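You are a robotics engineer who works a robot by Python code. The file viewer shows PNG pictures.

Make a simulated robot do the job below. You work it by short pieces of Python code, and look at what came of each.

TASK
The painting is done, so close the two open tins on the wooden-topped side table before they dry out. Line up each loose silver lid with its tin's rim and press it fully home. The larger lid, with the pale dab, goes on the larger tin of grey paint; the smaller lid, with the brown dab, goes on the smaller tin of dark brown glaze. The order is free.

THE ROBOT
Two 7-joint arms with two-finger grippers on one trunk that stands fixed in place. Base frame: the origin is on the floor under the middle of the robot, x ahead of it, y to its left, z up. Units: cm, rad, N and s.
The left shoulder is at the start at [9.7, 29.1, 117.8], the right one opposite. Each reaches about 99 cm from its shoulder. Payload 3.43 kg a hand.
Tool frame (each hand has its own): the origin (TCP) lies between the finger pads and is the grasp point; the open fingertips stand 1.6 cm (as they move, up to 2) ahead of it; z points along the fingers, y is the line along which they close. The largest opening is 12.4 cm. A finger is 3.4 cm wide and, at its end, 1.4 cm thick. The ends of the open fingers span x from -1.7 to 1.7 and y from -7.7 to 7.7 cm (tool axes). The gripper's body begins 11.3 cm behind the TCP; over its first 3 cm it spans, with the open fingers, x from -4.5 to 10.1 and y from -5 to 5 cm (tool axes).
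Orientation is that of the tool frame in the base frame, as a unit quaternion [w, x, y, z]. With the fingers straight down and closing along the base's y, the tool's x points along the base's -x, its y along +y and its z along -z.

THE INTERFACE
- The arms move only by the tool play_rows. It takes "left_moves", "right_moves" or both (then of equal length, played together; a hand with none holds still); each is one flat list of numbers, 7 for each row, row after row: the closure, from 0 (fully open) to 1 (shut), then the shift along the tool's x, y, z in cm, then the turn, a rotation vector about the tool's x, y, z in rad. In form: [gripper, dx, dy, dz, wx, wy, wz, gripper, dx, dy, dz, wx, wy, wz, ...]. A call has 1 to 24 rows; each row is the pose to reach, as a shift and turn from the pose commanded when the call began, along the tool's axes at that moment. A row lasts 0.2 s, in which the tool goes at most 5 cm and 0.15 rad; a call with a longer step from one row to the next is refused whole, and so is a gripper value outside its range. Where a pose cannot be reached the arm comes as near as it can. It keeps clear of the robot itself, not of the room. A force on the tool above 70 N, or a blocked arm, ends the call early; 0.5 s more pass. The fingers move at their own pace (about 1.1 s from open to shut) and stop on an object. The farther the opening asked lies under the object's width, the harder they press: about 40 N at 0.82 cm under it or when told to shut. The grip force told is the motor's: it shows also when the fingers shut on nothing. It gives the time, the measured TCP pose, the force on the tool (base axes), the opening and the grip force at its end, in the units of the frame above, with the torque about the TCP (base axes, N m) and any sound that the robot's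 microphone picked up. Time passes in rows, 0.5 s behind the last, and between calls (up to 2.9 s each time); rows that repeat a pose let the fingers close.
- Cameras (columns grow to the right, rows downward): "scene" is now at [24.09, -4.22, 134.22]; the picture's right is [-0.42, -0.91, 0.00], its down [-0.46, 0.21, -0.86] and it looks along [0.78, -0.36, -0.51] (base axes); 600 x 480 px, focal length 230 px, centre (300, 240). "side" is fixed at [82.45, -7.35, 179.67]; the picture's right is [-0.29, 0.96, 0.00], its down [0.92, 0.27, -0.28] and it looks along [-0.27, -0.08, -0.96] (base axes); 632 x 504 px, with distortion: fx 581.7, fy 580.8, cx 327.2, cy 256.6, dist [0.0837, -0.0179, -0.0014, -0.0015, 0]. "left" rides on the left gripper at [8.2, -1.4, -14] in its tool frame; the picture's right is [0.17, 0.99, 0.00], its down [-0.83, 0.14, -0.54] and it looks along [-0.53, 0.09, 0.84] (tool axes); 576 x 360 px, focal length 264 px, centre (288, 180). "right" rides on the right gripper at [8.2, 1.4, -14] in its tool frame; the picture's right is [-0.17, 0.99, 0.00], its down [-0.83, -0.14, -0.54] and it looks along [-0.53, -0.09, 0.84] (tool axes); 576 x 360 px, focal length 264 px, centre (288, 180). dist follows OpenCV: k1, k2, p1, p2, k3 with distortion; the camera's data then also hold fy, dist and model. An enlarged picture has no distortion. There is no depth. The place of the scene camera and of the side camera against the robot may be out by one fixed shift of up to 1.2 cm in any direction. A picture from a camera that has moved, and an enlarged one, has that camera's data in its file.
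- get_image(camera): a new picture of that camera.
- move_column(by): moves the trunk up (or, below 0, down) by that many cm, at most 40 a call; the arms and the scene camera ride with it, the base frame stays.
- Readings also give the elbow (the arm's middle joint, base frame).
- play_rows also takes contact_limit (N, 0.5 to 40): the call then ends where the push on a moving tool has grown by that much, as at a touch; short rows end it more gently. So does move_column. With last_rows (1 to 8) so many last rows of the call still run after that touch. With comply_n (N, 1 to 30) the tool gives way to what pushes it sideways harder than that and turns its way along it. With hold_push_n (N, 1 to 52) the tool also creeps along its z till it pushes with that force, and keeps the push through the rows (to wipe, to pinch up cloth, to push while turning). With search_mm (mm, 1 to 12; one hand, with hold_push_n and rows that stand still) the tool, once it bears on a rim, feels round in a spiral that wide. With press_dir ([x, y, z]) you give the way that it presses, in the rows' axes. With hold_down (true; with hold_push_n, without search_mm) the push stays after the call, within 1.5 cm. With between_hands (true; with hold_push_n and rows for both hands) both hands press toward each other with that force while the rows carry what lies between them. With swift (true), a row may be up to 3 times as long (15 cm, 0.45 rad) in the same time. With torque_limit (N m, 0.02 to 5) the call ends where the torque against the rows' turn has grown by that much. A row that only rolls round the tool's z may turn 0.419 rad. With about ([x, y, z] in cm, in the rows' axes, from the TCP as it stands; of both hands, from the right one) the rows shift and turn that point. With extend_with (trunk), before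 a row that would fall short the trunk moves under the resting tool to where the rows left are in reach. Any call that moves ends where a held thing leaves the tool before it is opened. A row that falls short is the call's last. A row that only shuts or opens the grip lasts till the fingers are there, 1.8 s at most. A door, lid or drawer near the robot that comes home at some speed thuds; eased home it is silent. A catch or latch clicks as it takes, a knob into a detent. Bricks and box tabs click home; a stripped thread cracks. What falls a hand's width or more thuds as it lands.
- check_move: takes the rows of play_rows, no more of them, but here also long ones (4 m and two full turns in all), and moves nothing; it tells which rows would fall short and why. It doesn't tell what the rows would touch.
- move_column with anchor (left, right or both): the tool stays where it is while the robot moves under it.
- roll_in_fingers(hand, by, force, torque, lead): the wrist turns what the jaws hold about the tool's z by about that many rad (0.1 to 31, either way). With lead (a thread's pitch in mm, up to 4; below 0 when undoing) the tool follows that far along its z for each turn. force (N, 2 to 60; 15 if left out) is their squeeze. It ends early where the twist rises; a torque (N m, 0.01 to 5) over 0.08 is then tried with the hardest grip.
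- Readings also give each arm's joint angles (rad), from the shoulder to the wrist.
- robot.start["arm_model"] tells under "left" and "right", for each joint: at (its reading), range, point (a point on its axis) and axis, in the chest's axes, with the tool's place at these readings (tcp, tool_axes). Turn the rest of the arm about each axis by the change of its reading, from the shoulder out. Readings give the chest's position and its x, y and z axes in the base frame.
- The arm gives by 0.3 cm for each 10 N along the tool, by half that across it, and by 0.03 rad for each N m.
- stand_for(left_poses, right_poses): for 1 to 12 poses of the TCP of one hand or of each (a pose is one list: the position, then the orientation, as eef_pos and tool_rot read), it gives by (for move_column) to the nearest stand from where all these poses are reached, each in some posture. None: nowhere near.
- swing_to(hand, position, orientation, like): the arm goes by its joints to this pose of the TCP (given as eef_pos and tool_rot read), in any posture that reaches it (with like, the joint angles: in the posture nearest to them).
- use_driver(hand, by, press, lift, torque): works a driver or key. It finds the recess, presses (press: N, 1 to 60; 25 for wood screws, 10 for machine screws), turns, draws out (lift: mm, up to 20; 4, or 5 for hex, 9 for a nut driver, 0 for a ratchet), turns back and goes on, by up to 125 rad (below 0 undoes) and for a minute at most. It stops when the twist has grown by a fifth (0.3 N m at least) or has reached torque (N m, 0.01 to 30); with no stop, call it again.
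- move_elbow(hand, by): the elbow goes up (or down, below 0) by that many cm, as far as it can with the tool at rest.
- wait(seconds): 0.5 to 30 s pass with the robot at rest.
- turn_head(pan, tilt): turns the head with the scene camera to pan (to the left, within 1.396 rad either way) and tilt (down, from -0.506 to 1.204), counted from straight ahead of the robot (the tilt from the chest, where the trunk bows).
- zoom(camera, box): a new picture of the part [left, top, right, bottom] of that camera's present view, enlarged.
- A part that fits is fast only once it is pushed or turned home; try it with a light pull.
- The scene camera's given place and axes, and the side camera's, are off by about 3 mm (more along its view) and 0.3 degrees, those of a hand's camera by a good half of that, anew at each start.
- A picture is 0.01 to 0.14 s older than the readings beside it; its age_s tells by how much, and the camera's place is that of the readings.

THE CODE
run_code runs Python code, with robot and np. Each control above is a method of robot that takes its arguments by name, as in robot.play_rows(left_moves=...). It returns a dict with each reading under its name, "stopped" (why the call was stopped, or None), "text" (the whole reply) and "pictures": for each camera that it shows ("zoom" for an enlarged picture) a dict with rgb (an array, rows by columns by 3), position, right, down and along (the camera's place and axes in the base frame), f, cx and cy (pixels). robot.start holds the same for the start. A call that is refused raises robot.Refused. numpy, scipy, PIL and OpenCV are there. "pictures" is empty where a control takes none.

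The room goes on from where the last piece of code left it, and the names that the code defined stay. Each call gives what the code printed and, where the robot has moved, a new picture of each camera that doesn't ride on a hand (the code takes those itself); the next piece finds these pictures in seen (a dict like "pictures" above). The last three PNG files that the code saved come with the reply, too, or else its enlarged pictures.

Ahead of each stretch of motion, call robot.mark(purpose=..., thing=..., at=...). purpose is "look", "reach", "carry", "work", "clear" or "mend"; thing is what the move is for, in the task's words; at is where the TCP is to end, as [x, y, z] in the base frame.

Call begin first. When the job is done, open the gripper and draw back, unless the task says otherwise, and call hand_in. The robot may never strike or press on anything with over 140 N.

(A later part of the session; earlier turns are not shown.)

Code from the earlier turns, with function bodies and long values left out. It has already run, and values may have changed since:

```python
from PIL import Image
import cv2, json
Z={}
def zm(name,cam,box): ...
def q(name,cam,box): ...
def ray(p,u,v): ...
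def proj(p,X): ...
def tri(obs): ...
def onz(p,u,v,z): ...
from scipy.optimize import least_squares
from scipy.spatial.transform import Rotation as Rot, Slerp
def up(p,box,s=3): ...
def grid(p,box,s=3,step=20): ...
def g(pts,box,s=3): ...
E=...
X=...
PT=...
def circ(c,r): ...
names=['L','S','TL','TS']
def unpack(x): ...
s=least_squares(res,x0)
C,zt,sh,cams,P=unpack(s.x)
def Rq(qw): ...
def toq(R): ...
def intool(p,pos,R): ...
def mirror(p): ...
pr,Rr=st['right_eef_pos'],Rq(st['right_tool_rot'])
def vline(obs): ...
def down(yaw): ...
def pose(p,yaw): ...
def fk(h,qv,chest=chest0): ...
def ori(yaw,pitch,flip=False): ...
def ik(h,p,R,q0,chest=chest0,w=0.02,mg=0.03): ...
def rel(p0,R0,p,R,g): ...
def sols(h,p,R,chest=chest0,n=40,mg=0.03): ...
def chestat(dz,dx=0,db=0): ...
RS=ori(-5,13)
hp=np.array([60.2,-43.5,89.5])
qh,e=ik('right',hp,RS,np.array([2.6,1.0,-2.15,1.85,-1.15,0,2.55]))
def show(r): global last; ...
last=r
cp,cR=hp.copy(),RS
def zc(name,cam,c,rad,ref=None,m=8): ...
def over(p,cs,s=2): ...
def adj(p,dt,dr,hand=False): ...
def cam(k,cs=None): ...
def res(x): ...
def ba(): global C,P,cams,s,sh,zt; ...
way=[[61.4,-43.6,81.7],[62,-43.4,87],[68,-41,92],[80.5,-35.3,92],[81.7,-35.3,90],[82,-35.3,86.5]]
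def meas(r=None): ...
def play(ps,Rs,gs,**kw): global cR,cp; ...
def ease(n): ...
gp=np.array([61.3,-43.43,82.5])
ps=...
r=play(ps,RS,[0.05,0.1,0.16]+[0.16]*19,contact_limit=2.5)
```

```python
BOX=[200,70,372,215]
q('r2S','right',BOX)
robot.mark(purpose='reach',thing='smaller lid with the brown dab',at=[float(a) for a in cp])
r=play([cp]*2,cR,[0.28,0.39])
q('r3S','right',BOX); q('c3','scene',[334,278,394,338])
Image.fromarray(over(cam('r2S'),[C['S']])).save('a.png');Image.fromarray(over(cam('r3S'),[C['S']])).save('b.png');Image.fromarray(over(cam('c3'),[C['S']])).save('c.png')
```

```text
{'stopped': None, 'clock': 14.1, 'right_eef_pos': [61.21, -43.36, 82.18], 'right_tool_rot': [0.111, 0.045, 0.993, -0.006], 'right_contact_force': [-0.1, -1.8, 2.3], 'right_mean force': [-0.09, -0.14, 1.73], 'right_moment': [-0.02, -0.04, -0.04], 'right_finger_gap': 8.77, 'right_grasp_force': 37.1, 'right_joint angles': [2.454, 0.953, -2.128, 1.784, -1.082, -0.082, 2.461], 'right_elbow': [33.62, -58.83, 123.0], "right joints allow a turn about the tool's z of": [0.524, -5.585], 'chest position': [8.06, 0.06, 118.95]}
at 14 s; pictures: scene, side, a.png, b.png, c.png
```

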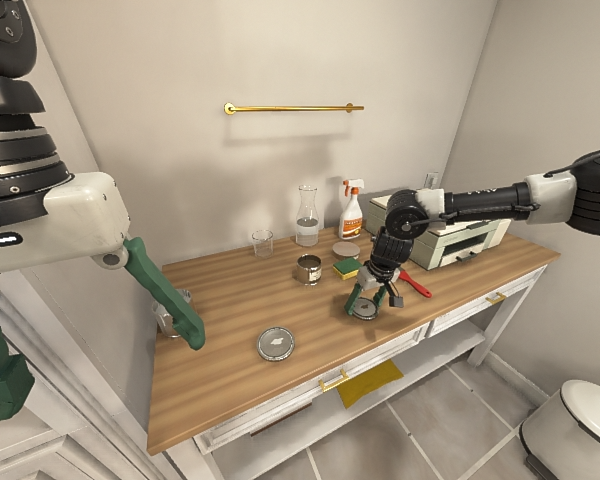

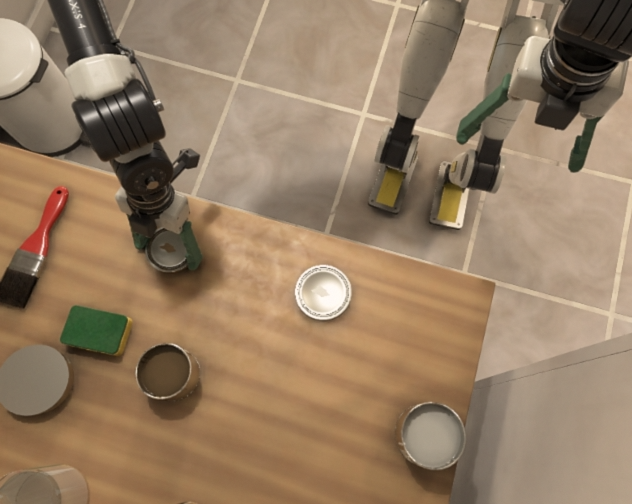

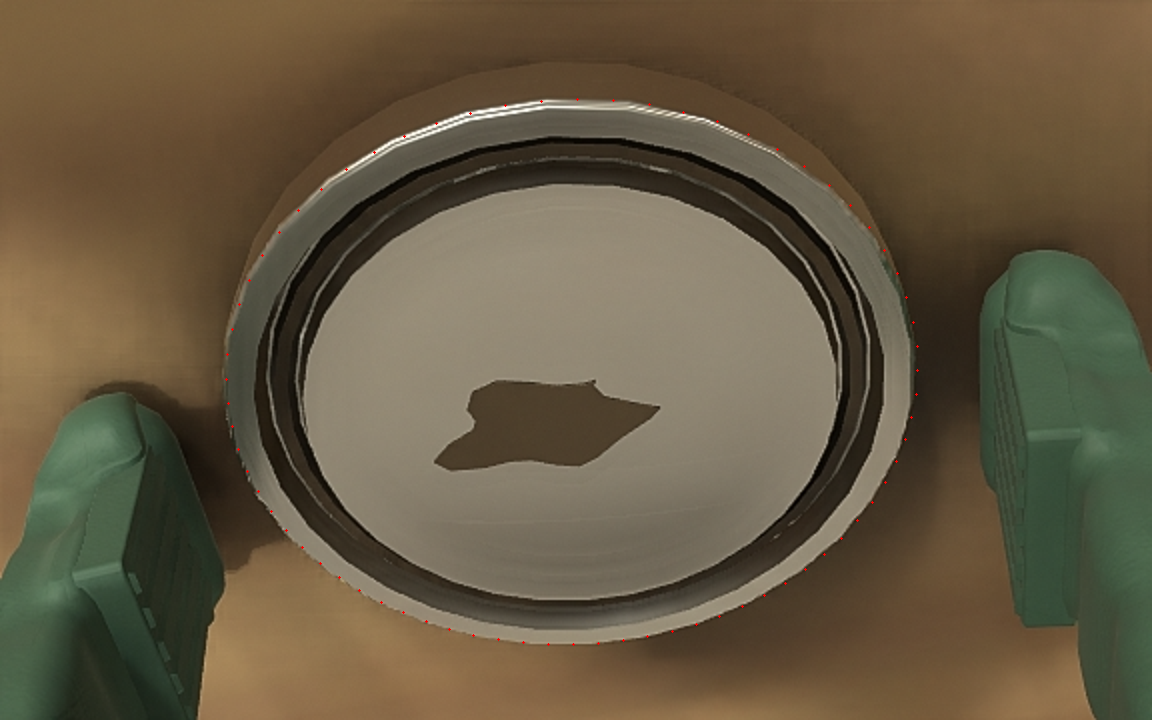

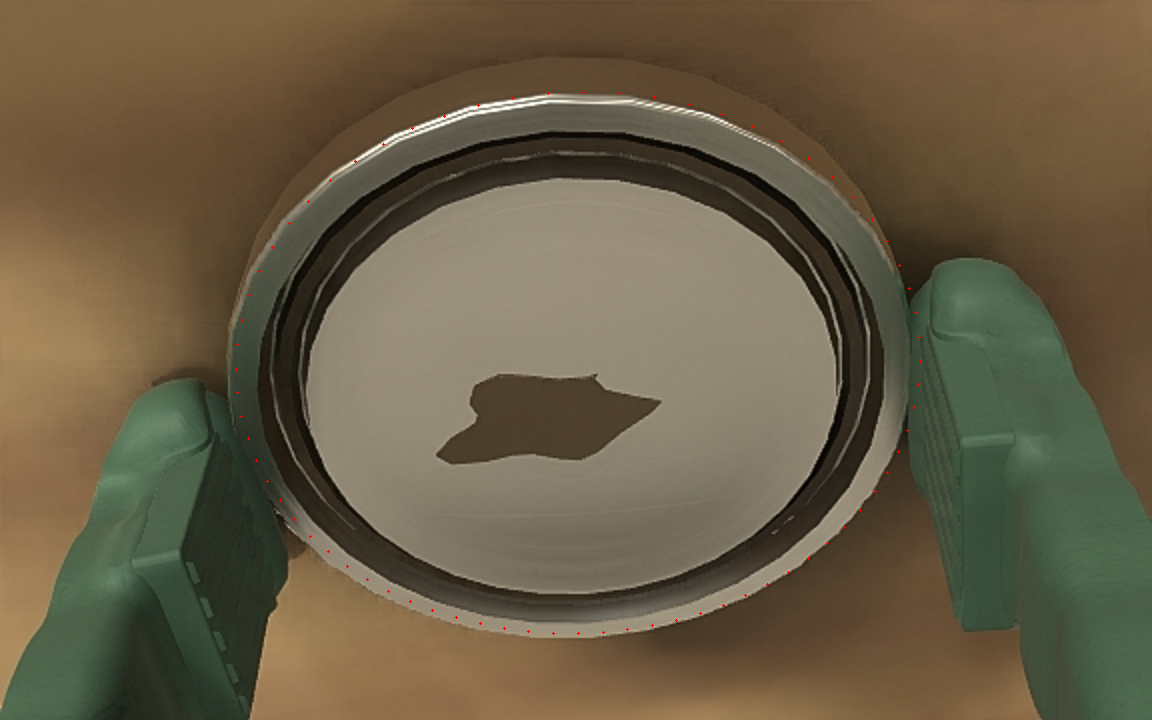

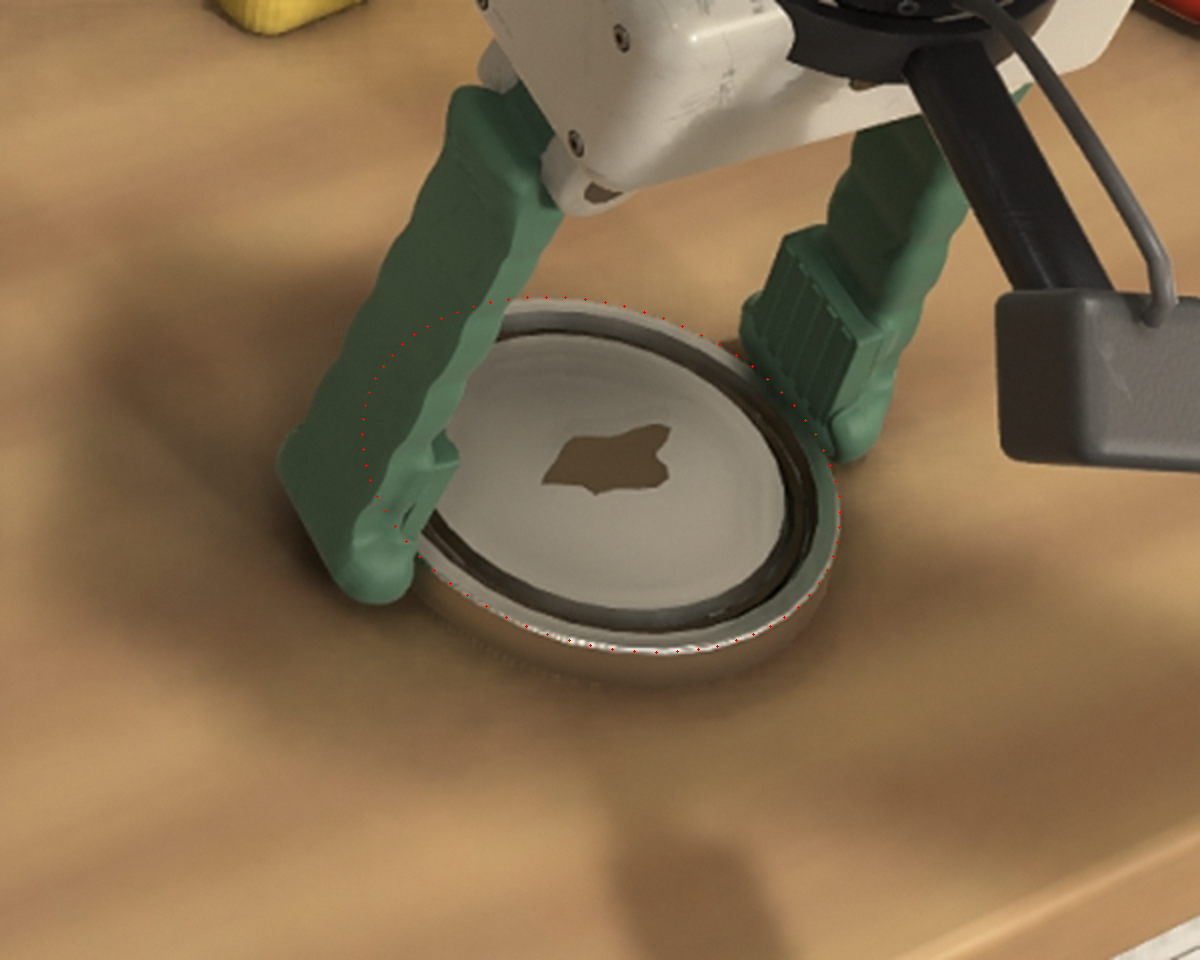

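```python
X[('S','r2S')]=(111.5,49.5,457,322.5); X[('Sb','r2S')]=(None,31,None,None)
PT['Stip']['r2S']=(330.5,203.7); PT['Sc']['r2S']=(290.5,233); PT['Sn']['r2S']=(297.7,190)
ba()
pg,Rg=meas(); lidT=Rg.inv().apply(C['S'][:3]+[0.01,0.05,0]-pg); print('lid top centre in tool',lidT)
def bez(P,ts):
    P=np.array(P,float); return [(1-t)**3*P[0]+3*t*(1-t)**2*P[1]+3*t*t*(1-t)*P[2]+t**3*P[3] for t in ts]
tgt=C['TS'][:3]+[0,0,4.2]-cR.apply(lidT); print(tgt)
robot.mark(purpose='carry',thing='smaller lid to the smaller tin of brown glaze',at=[float(a) for a in tgt])
r=play(bez([cp,cp+[0,0,11],tgt+[-8,-3,2.5],tgt],ease(16)),cR,0.39)
Z['r4']=robot.get_image(camera='right')['pictures']['right']
q('r4S','right',BOX); q('c4','scene',[279,230,339,290]); q('s4','side',[110,321,210,421])
p4,R4=meas(); lid4=np.r_[p4+R4.apply(lidT),C['S'][3]]; print(lid4)
Image.fromarray(over(cam('r4S'),[lid4,C['TS']])).save('a.png');Image.fromarray(over(cam('c4'),[lid4,C['TS']])).save('b.png');Image.fromarray(over(cam('s4'),[lid4,C['TS']])).save('c.png')
```

```text
{'L': array([ 60.911, -15.429,  80.625,   4.867]), 'S': array([ 60.887, -43.421,  80.59 ,   4.363]), 'TL': array([78.701,  6.852, 88.18 ,  4.749]), 'TS': array([ 81.096, -35.149,  86.599,   4.26 ])}
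79.70664113085073
(array([ 0.074, -0.034,  0.25 ]), array([ 0.004,  0.001, -0.003]))
[0.116 0.11  0.132 0.013 0.105 0.109 0.121 0.012 0.143 0.123 0.125 0.015 0.122 0.112 0.118 0.011 0.126]
2.7259578618146065
0.7499940911801144
lid top centre in tool [ 0.654 -0.036  1.482]
[ 81.409 -35.139  92.389]
{'stopped': None, 'clock': 17.6, 'right_eef_pos': [81.35, -35.04, 92.39], 'right_tool_rot': [0.115, 0.044, 0.992, -0.006], 'right_contact_force': [-0.2, 0.5, 0.6], 'right_moment': [0.0, -0.01, -0.03], 'right_finger_gap': 8.77, 'right_grasp_force': 36.3, 'right_joint angles': [2.426, 0.333, -2.11, 0.803, -1.204, 0.361, 2.189], 'right_elbow': [46.01, -38.83, 125.59], "right joints allow a turn about the tool's z of": [1.047, -5.411], 'chest position': [8.09, 0.05, 118.95]}
[ 81.05  -35.052  90.798   4.363]
at 18 s; pictures: scene, side, a.png, b.png, c.png
```

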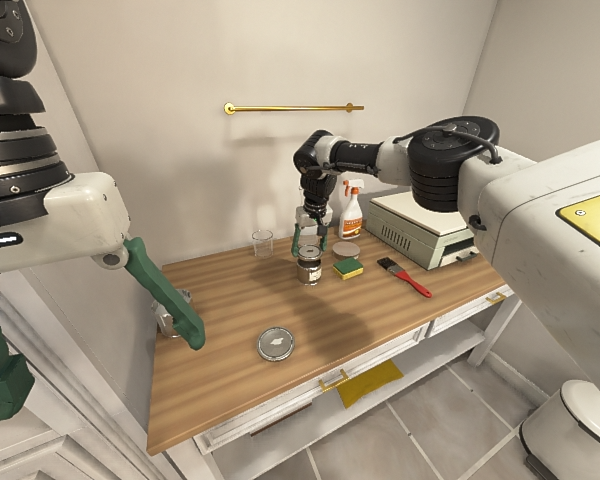

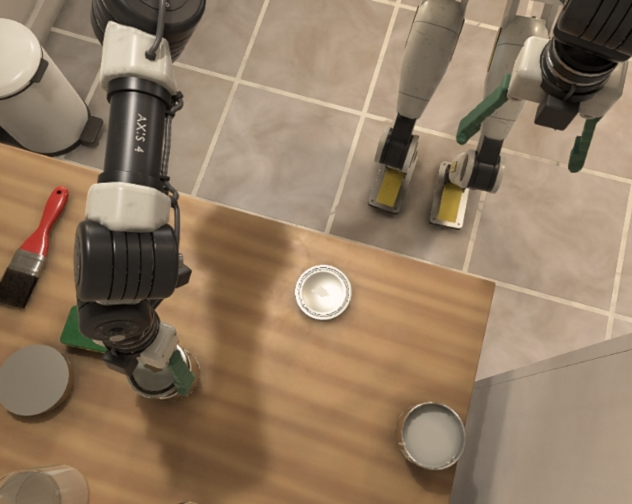

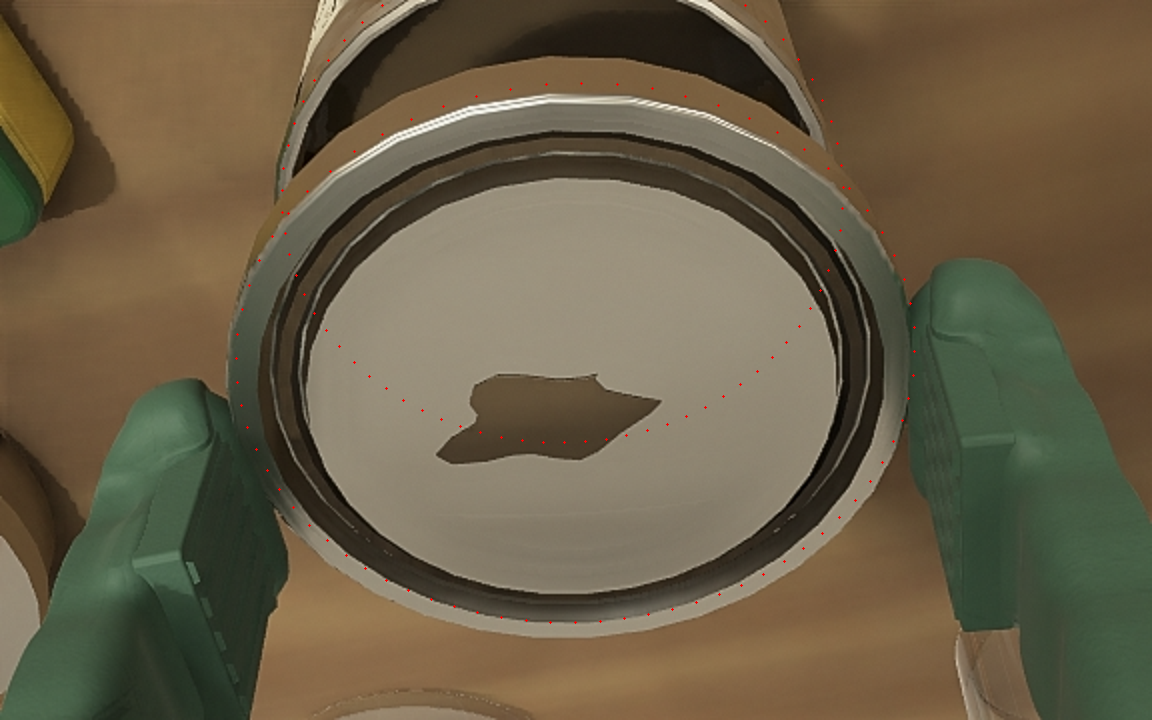

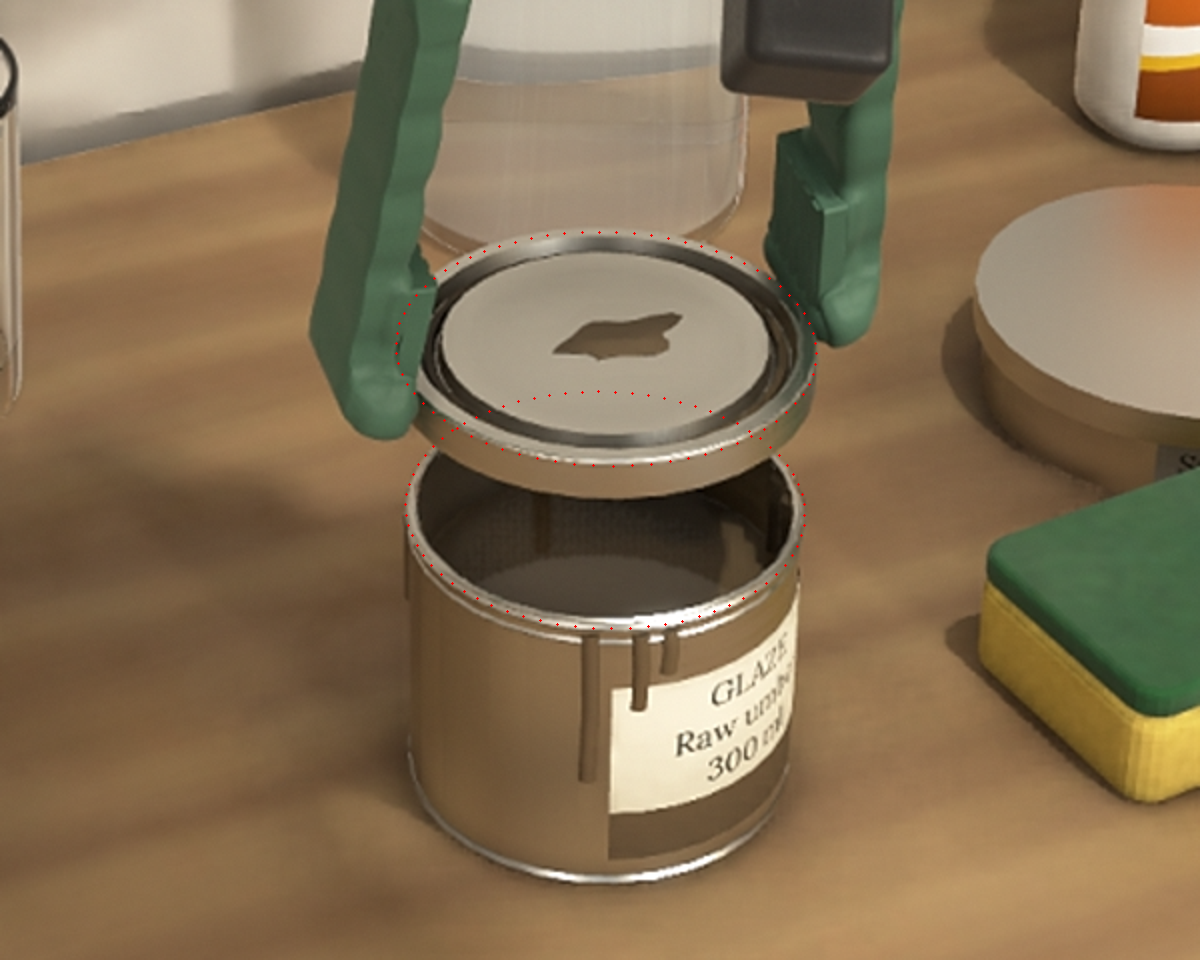

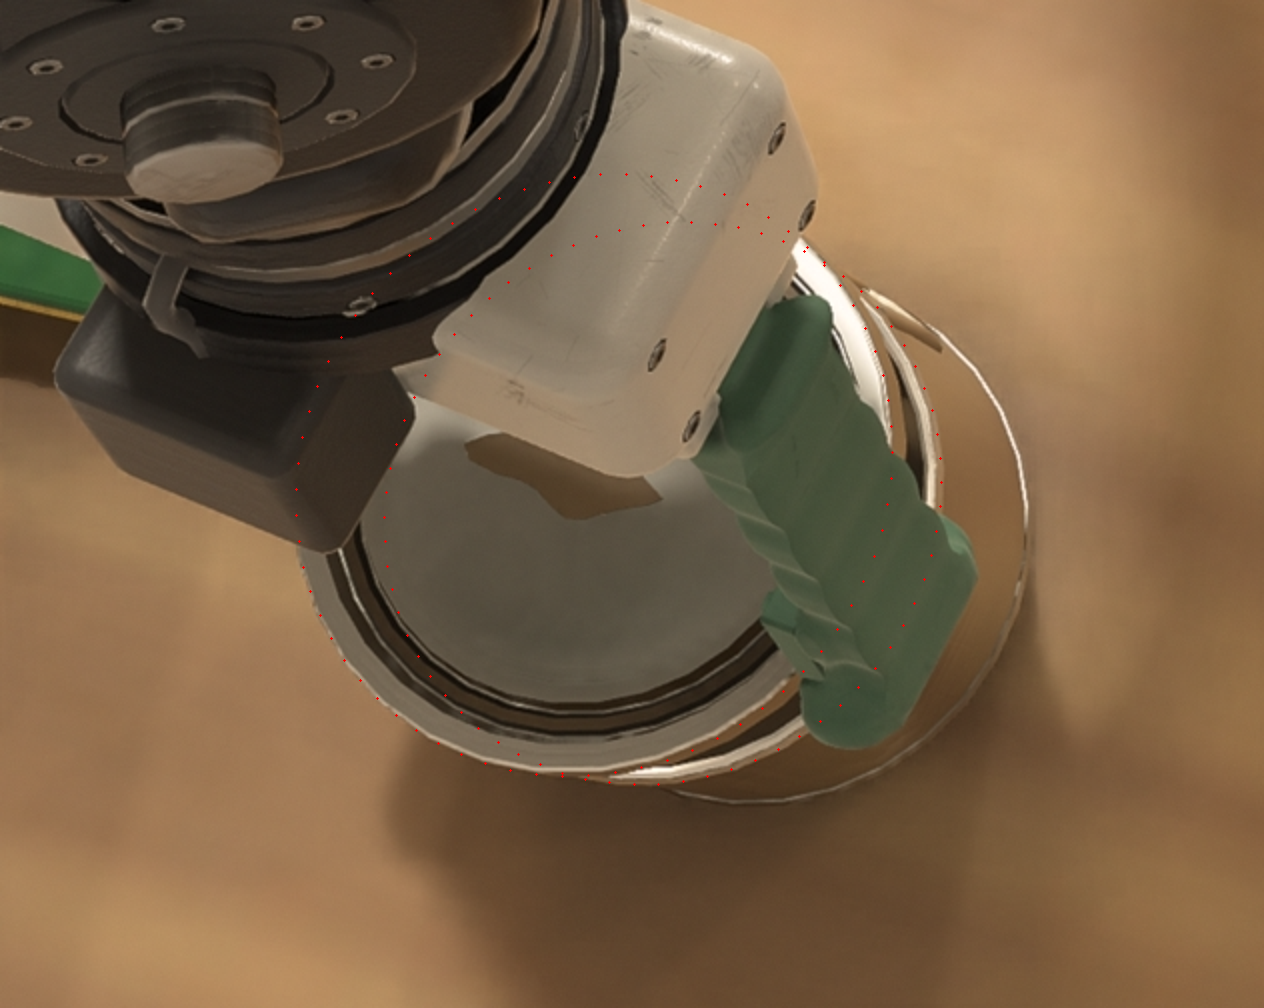

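```python
for k,(pp,RR) in (('r3S',(pg,Rg)),('r4S',(p4,R4)),('right0',(pr,Rr))):
    t=intool(Z[k],pp,RR); print(k,t['position'],t['along'],t['right'])
a=tri([(cam('s4'),331.5,249),(cam('c4'),276.5,176)]); b=tri([(cam('s4'),286,260),(cam('c4'),296,160.5)])
a0=tri([(cam('sS'),344,266),(cam('cS'),272,241)])[0]; b0=tri([(cam('sS'),306,274.5),(cam('cS'),286.5,218)])[0]
def fitc(obs,c0,r=None,z=None):
    def f(x):
        rr=x[3] if r is None else r; zz=x[2] if z is None else z
        return [np.linalg.norm(onz(p,u,v,zz)[:2]-x[:2])-rr for p,pts in obs for u,v in pts]+list(1e-4*(x-c0))
    s=least_squares(f,np.array(c0,float)); return s.x,round(float(np.std(s.fun)),3)
h=lambda pts:[(u/2,v/2) for u,v in pts]
print('lid by dab',a[0]-a0+C['S'][:3],b[0]-b0+C['S'][:3],a[1])
print('lid',fitc([(cam('s4'),h([(300,560),(335,648),(400,720),(480,760),(570,772),(680,751),(770,700),(891,440),(872,342),(815,255)])),(cam('c4'),h([(600,229),(500,248),(700,245),(760,276),(816,355),(770,425),(690,458),(615,466),(520,452),(440,412)]))],lid4))
print('tin',fitc([(cam('s4'),h([(660,784),(740,768),(800,737),(942,480),(925,385),(885,315)])),(cam('sTS'),[(158.5,262),(302,112),(200,156),(185,340)]),(cam('cTS'),E[('TS','cTS')])],C['TS']))
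q('r4T','right',[200,30,372,150]); Image.fromarray(over(cam('r4T'),[C['TS'],C['TSb']])).save('a.png')
```

```text
r3S [  8.314   1.226 -14.036] [-0.533 -0.091  0.841] [-0.166  0.986  0.001]
r4S [  8.2     1.266 -14.227] [-0.53  -0.09   0.843] [-0.166  0.986  0.001]
right0 [  8.328   1.257 -13.95 ] [-0.533 -0.089  0.841] [-0.169  0.986 -0.003]
lid by dab [ 80.984 -35.015  90.945] [ 80.982 -35.047  90.93 ] [0.03, 0.03]
lid (array([ 81.034, -35.078,  90.819,   4.349]), 0.043)
tin (array([ 81.079, -35.131,  86.632,   4.25 ]), 0.036)
at 18 s; pictures: a.png
```

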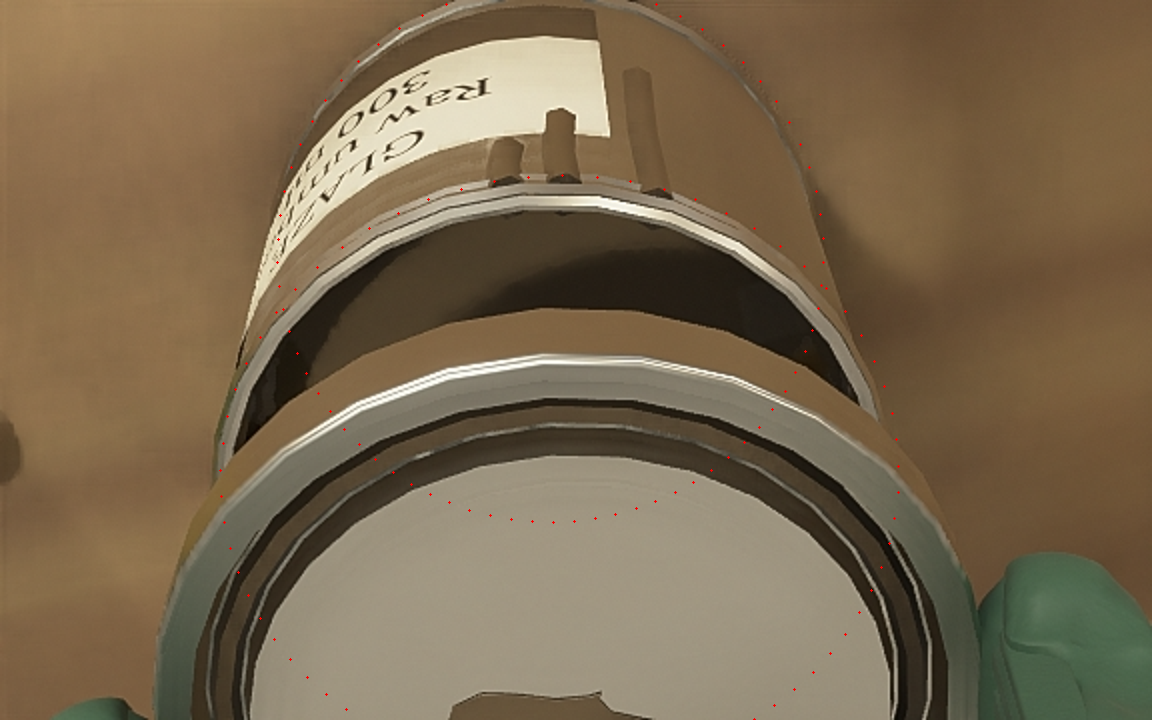

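```python
lidpts=h([(228,370),(262,480),(330,565),(440,620),(570,638),(700,620),(810,560),(880,480),(910,350),(830,182),(715,112),(590,94),(480,105),(390,136)])
tinpts=h([(218,455),(245,378),(315,277),(410,220),(540,194),(620,198),(730,234),(815,298),(870,395)])
print(fitc([(cam('r4S'),lidpts)],lid4,r=4.35),fitc([(cam('r4S'),lidpts)],lid4,z=90.82))
print(fitc([(cam('r4T'),tinpts)],C['TS'],r=4.22),fitc([(cam('r4T'),tinpts)],C['TS'],z=86.65))
xy=cp[:2]+[0.06,-0.08]
robot.mark(purpose='carry',thing='smaller lid onto the rim of the smaller tin',at=[float(xy[0]),float(xy[1]),88.6])
zs=[92.0,91.5,91.0,90.5,90.0,89.65,89.4]+[89.4-0.1*i for i in range(1,16)]
r=play([np.r_[xy,z] for z in zs],cR,0.39,contact_limit=4)
def views(tag,cb=[279,235,339,295],sb=[110,321,210,421],hb=[190,50,382,215]):
    q('r'+tag,'right',hb); q('c'+tag,'scene',cb); q('s'+tag,'side',sb)
    for f,k in zip('abc','rcs'): Image.fromarray(over(Z[k+tag],[])).save(f+'.png')
views('5')
```

```text
(array([ 80.962, -35.087,  91.187,   4.363]), 0.036) (array([ 81.259, -35.153,  90.798,   4.472]), 0.038)
(array([ 81.178, -35.263,  86.651,   4.26 ]), 0.017) (array([ 81.177, -35.263,  86.599,   4.219]), 0.017)
{'stopped': "stopped in row 12 (right hand): the force on the tool changed by as much as was asked; the commanded pose now lies on the row's line, as far along as the tool got", 'clock': 20.5, 'right_eef_pos': [81.37, -35.06, 89.17], 'right_tool_rot': [0.115, 0.044, 0.992, -0.006], 'right_contact_force': [1.1, -0.7, 0.4], 'right_moment': [0.0, 0.03, 0.03], 'right_finger_gap': 8.77, 'right_grasp_force': 36.5, 'right_joint angles': [2.381, 0.34, -2.126, 0.819, -1.145, 0.34, 2.217], 'right_elbow': [46.07, -39.16, 123.86], "right joints allow a turn about the tool's z of": [1.047, -5.411], 'chest position': [8.02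, -0.05, 119.07], 'stopped in row 12 (right hand)': "the force on the tool changed by as much as was asked; the commanded pose now lies on the row's line, as far along as the tool got"}
at 20 s; pictures: scene, side, a.png, b.png, c.png
```

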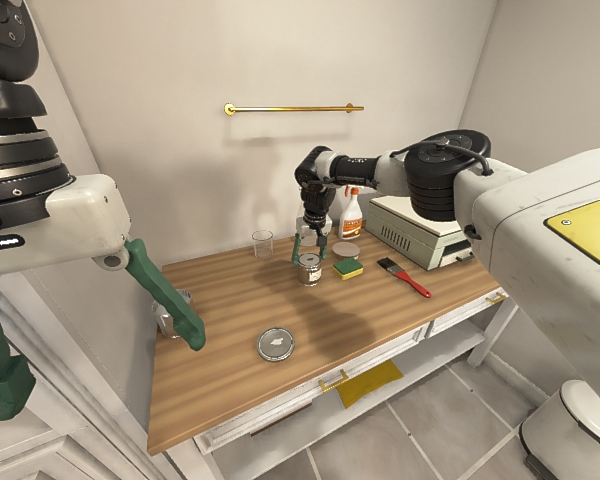

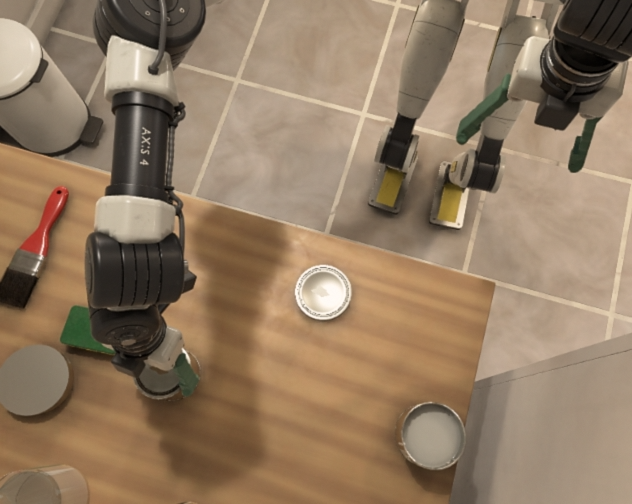

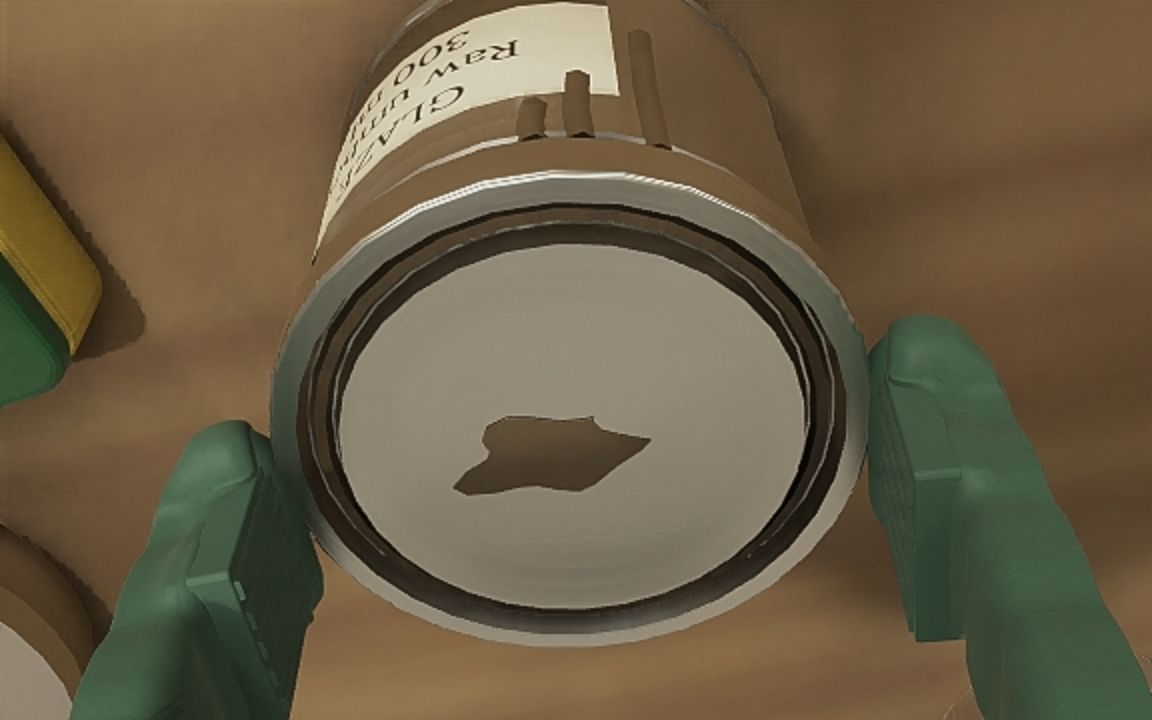

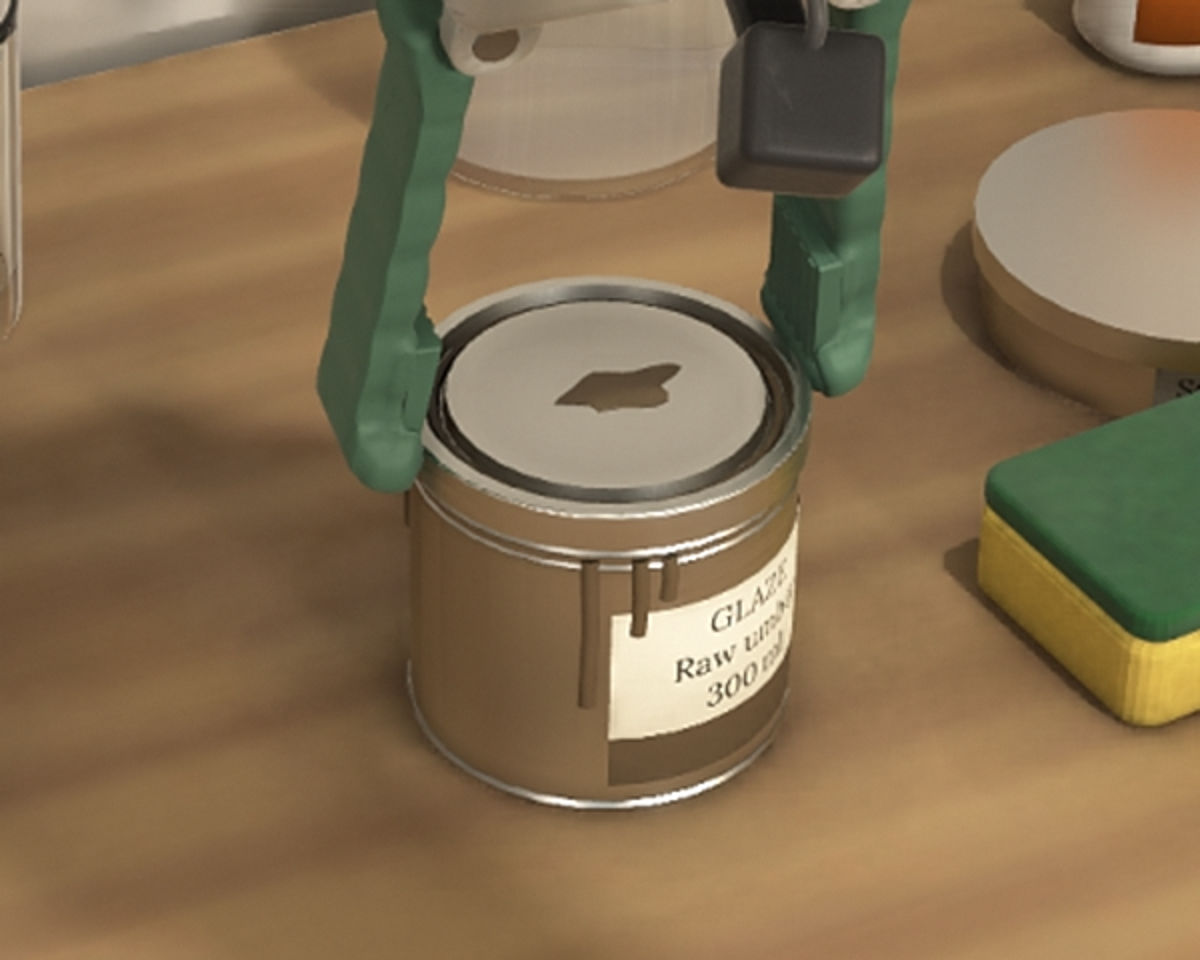

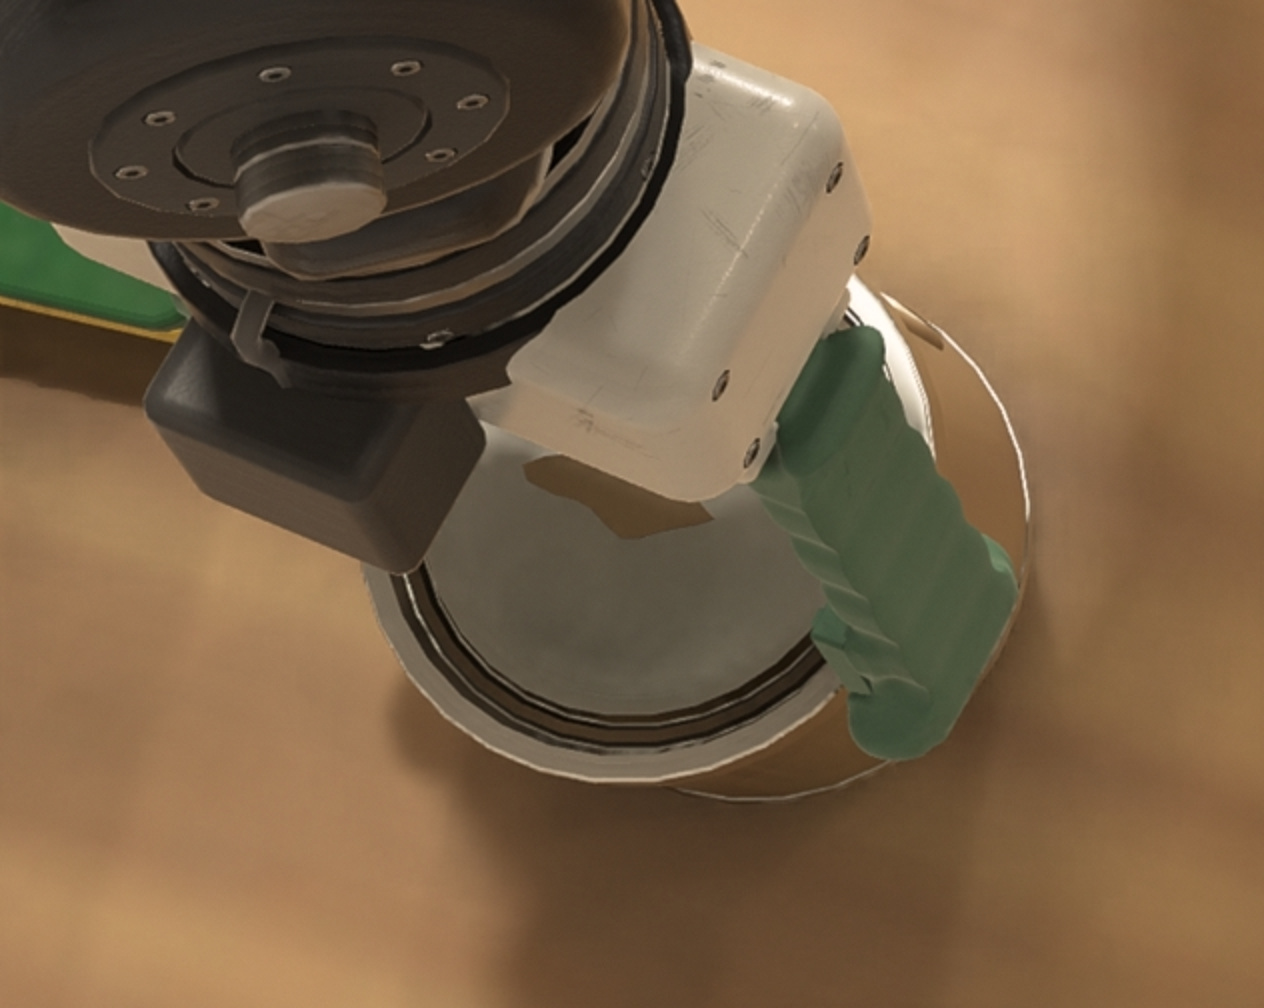

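```python
a=tri([(cam('s5'),356.5,259),(cam('c5'),277.5,202)]); print('lid by dab',a[0]-a0+C['S'][:3],a[1])
pd=cR.inv().apply(ori(-5,4).apply([0,0,1]))
robot.mark(purpose='work',thing='press the smaller lid home on the smaller tin',at=[81.42,-35.15,88.4])
r=play([cp]*3,cR,0.39,hold_push_n=40,search_mm=3,press_dir=[float(a) for a in pd])
print(r['text'][:400]); views('6')
```

```text
lid by dab [ 81.    -35.128  87.669] [0.03, 0.03]
{'stopped': None, 'clock': 37.5, 'right_eef_pos': [81.27, -34.84, 89.24], 'right_tool_rot': [0.113, 0.051, 0.992, -0.007], 'right_contact_force': [-2.5, -2.7, 7.7], 'right_mean force': [0.23, -0.13, 7.74], 'right_moment': [0.0, 0.11, 0.05], 'right_finger_gap': 8.77, 'right_grasp_force': 36.1, 'right_joint angles': [2.353, 0.342, -2.042, 0.789, -1.197, 0.283, 2.183], 'right_elbow': [46.47, -39.38, 123.07], "right joints allow a turn about the tool's z of": [1.047, -5.411], 'the right tool went since the first touch': [-0.12, 0.3, -0.01], 'chest position': [7.84, 0.09, 118.95]}
clock: 37.5
left_eef_pos: [42.99, 4.94, 113.61]
left_tool_rot: [0.001, 0.0, 1.0, 0.001]
left_contact_force: [-0.4, 0.4, -0.9]
left_mean force: [0.0, 0.03, 0.01]
left_moment: [0.01, -0.02, -0.02]
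left_finger_gap: 12.4
left_grasp_force: 0.0
left_joint angles: [2.918, 0.195, -1.573, 1.883, -1.461, 0.744, -2.983]
left_elbow: [37.68, 33.27, 144.18]
right_eef_pos: [81.27, -34.84, 89.24]
right_tool_rot:
at 38 s; pictures: scene, side, a.png, b.png, c.png
```

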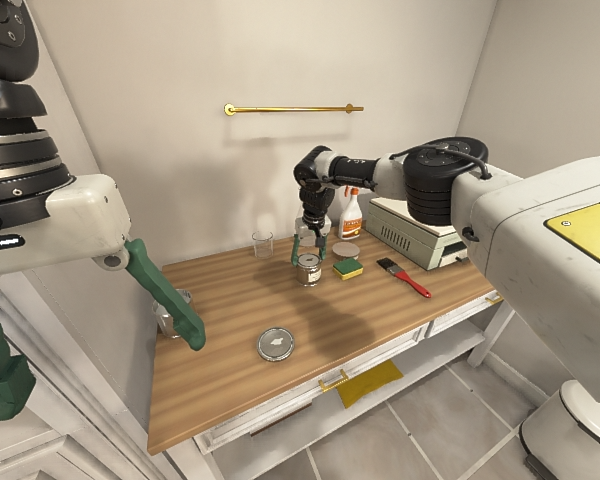

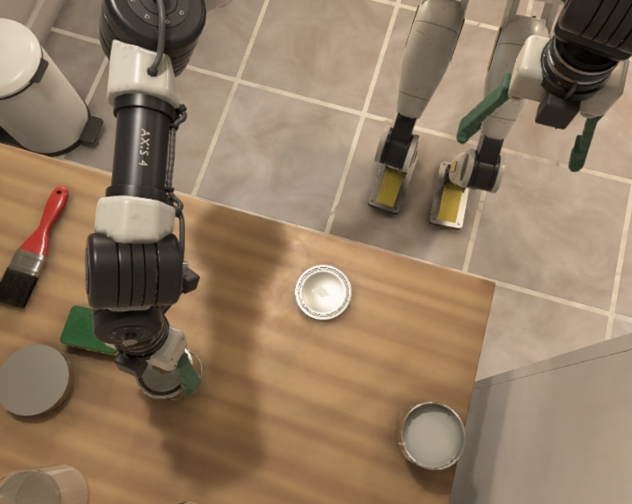

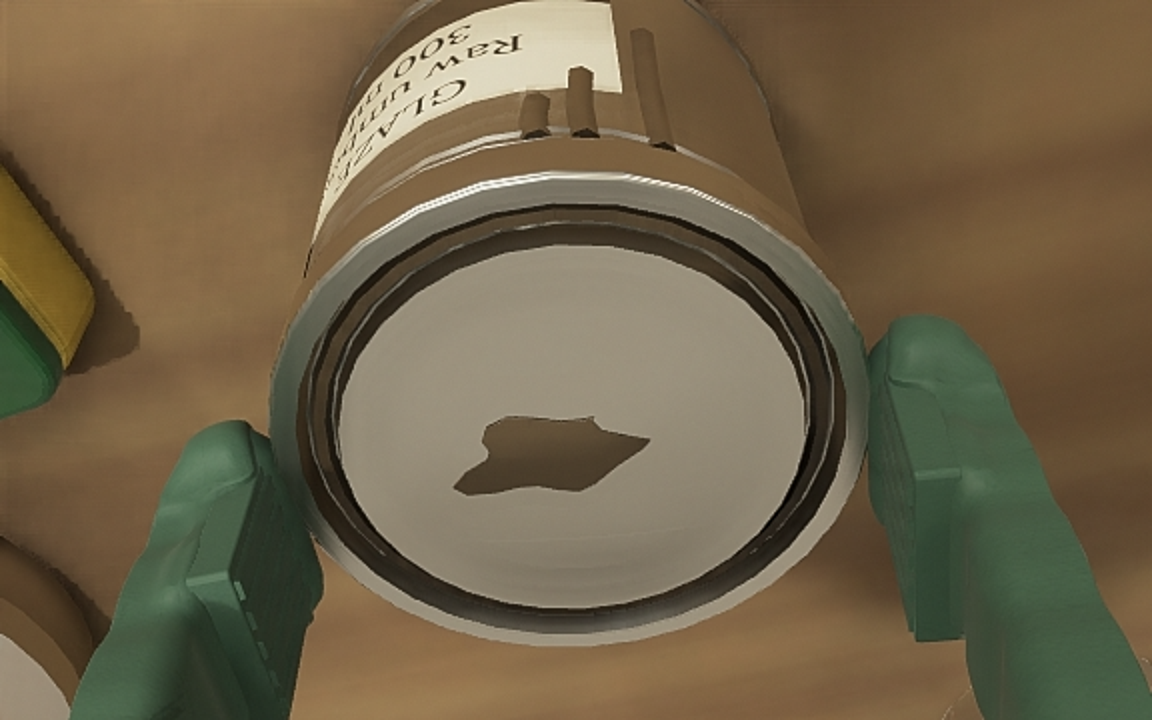

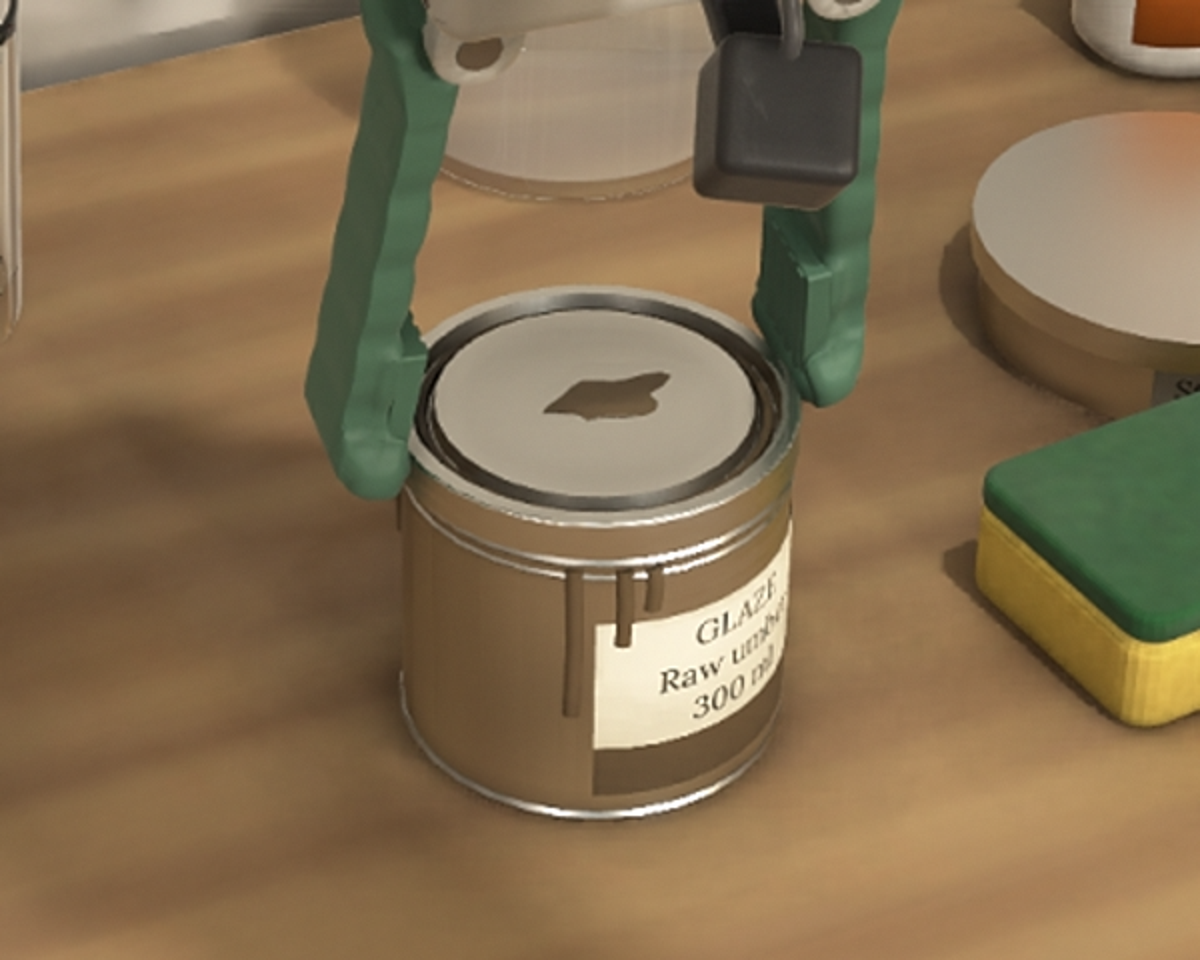

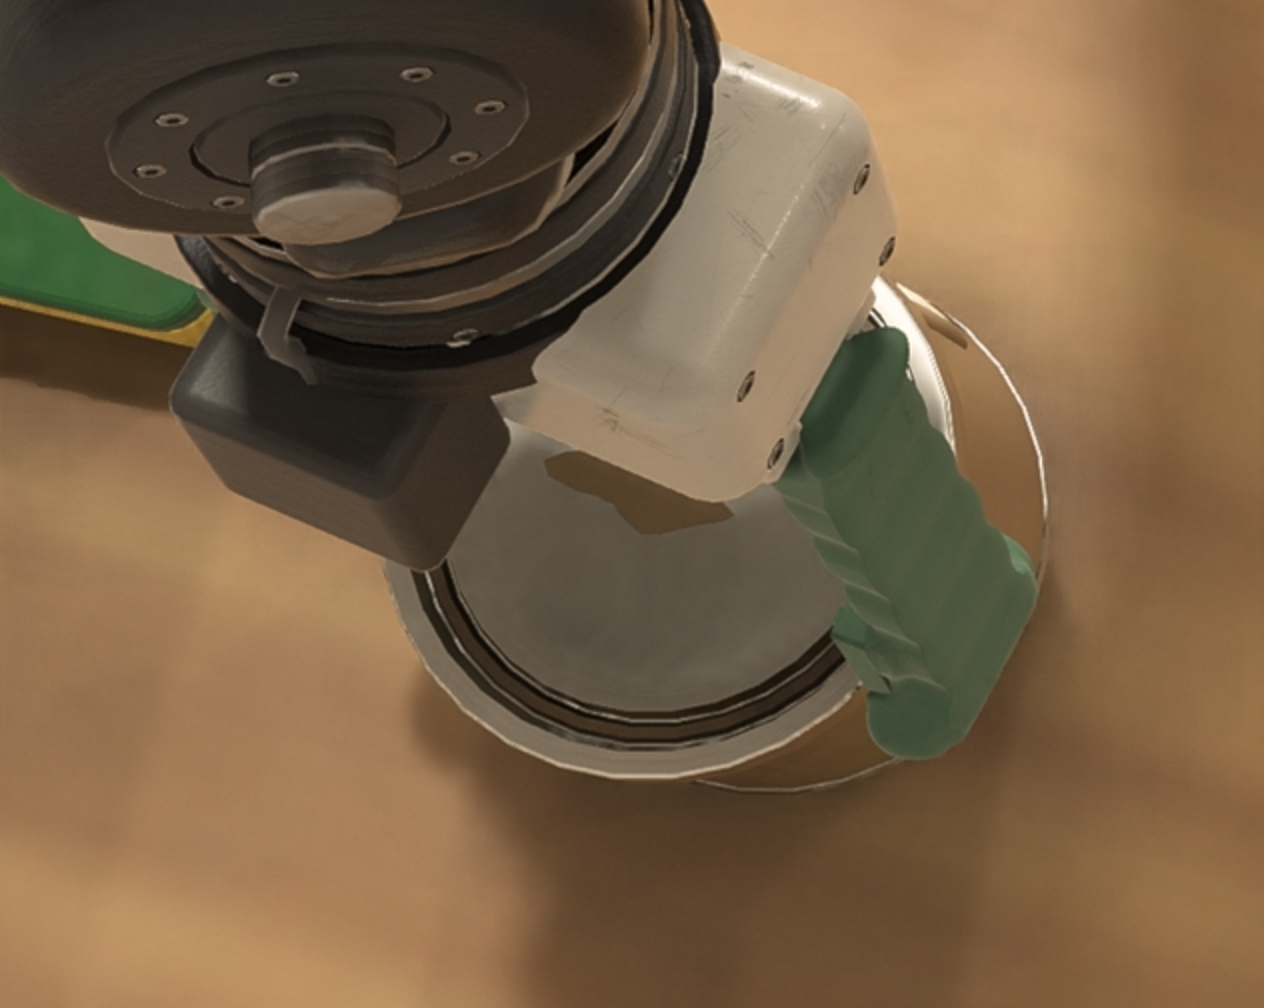

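```python
robot.mark(purpose='work',thing='press the smaller lid home on the smaller tin',at=[81.27,-34.84,88.6])
pd=cR.inv().apply(ori(-5,3).apply([0,0,1]))
r=play([cp]*10,cR,0.39,hold_push_n=42,press_dir=[float(a) for a in pd])
views('7')
```

```text
{'stopped': None, 'clock': 39.8, 'right_eef_pos': [81.39, -34.84, 87.99], 'right_tool_rot': [0.119, 0.046, 0.992, -0.01], 'right_contact_force': [-3.2, -5.3, 38.1], 'right_mean force': [-4.45, -5.06, 30.23], 'right_moment': [-0.21, 0.18, -0.14], 'right_finger_gap': 8.68, 'right_grasp_force': 35.3, 'right_joint angles': [2.323, 0.339, -2.037, 0.775, -1.175, 0.264, 2.173], 'right_elbow': [46.5, -39.48, 122.36], "right joints allow a turn about the tool's z of": [1.047, -5.411], 'chest position': [7.57, 0.09, 119.15], 'heard': 'snap'}
at 40 s; pictures: scene, side, a.png, b.png, c.png
```

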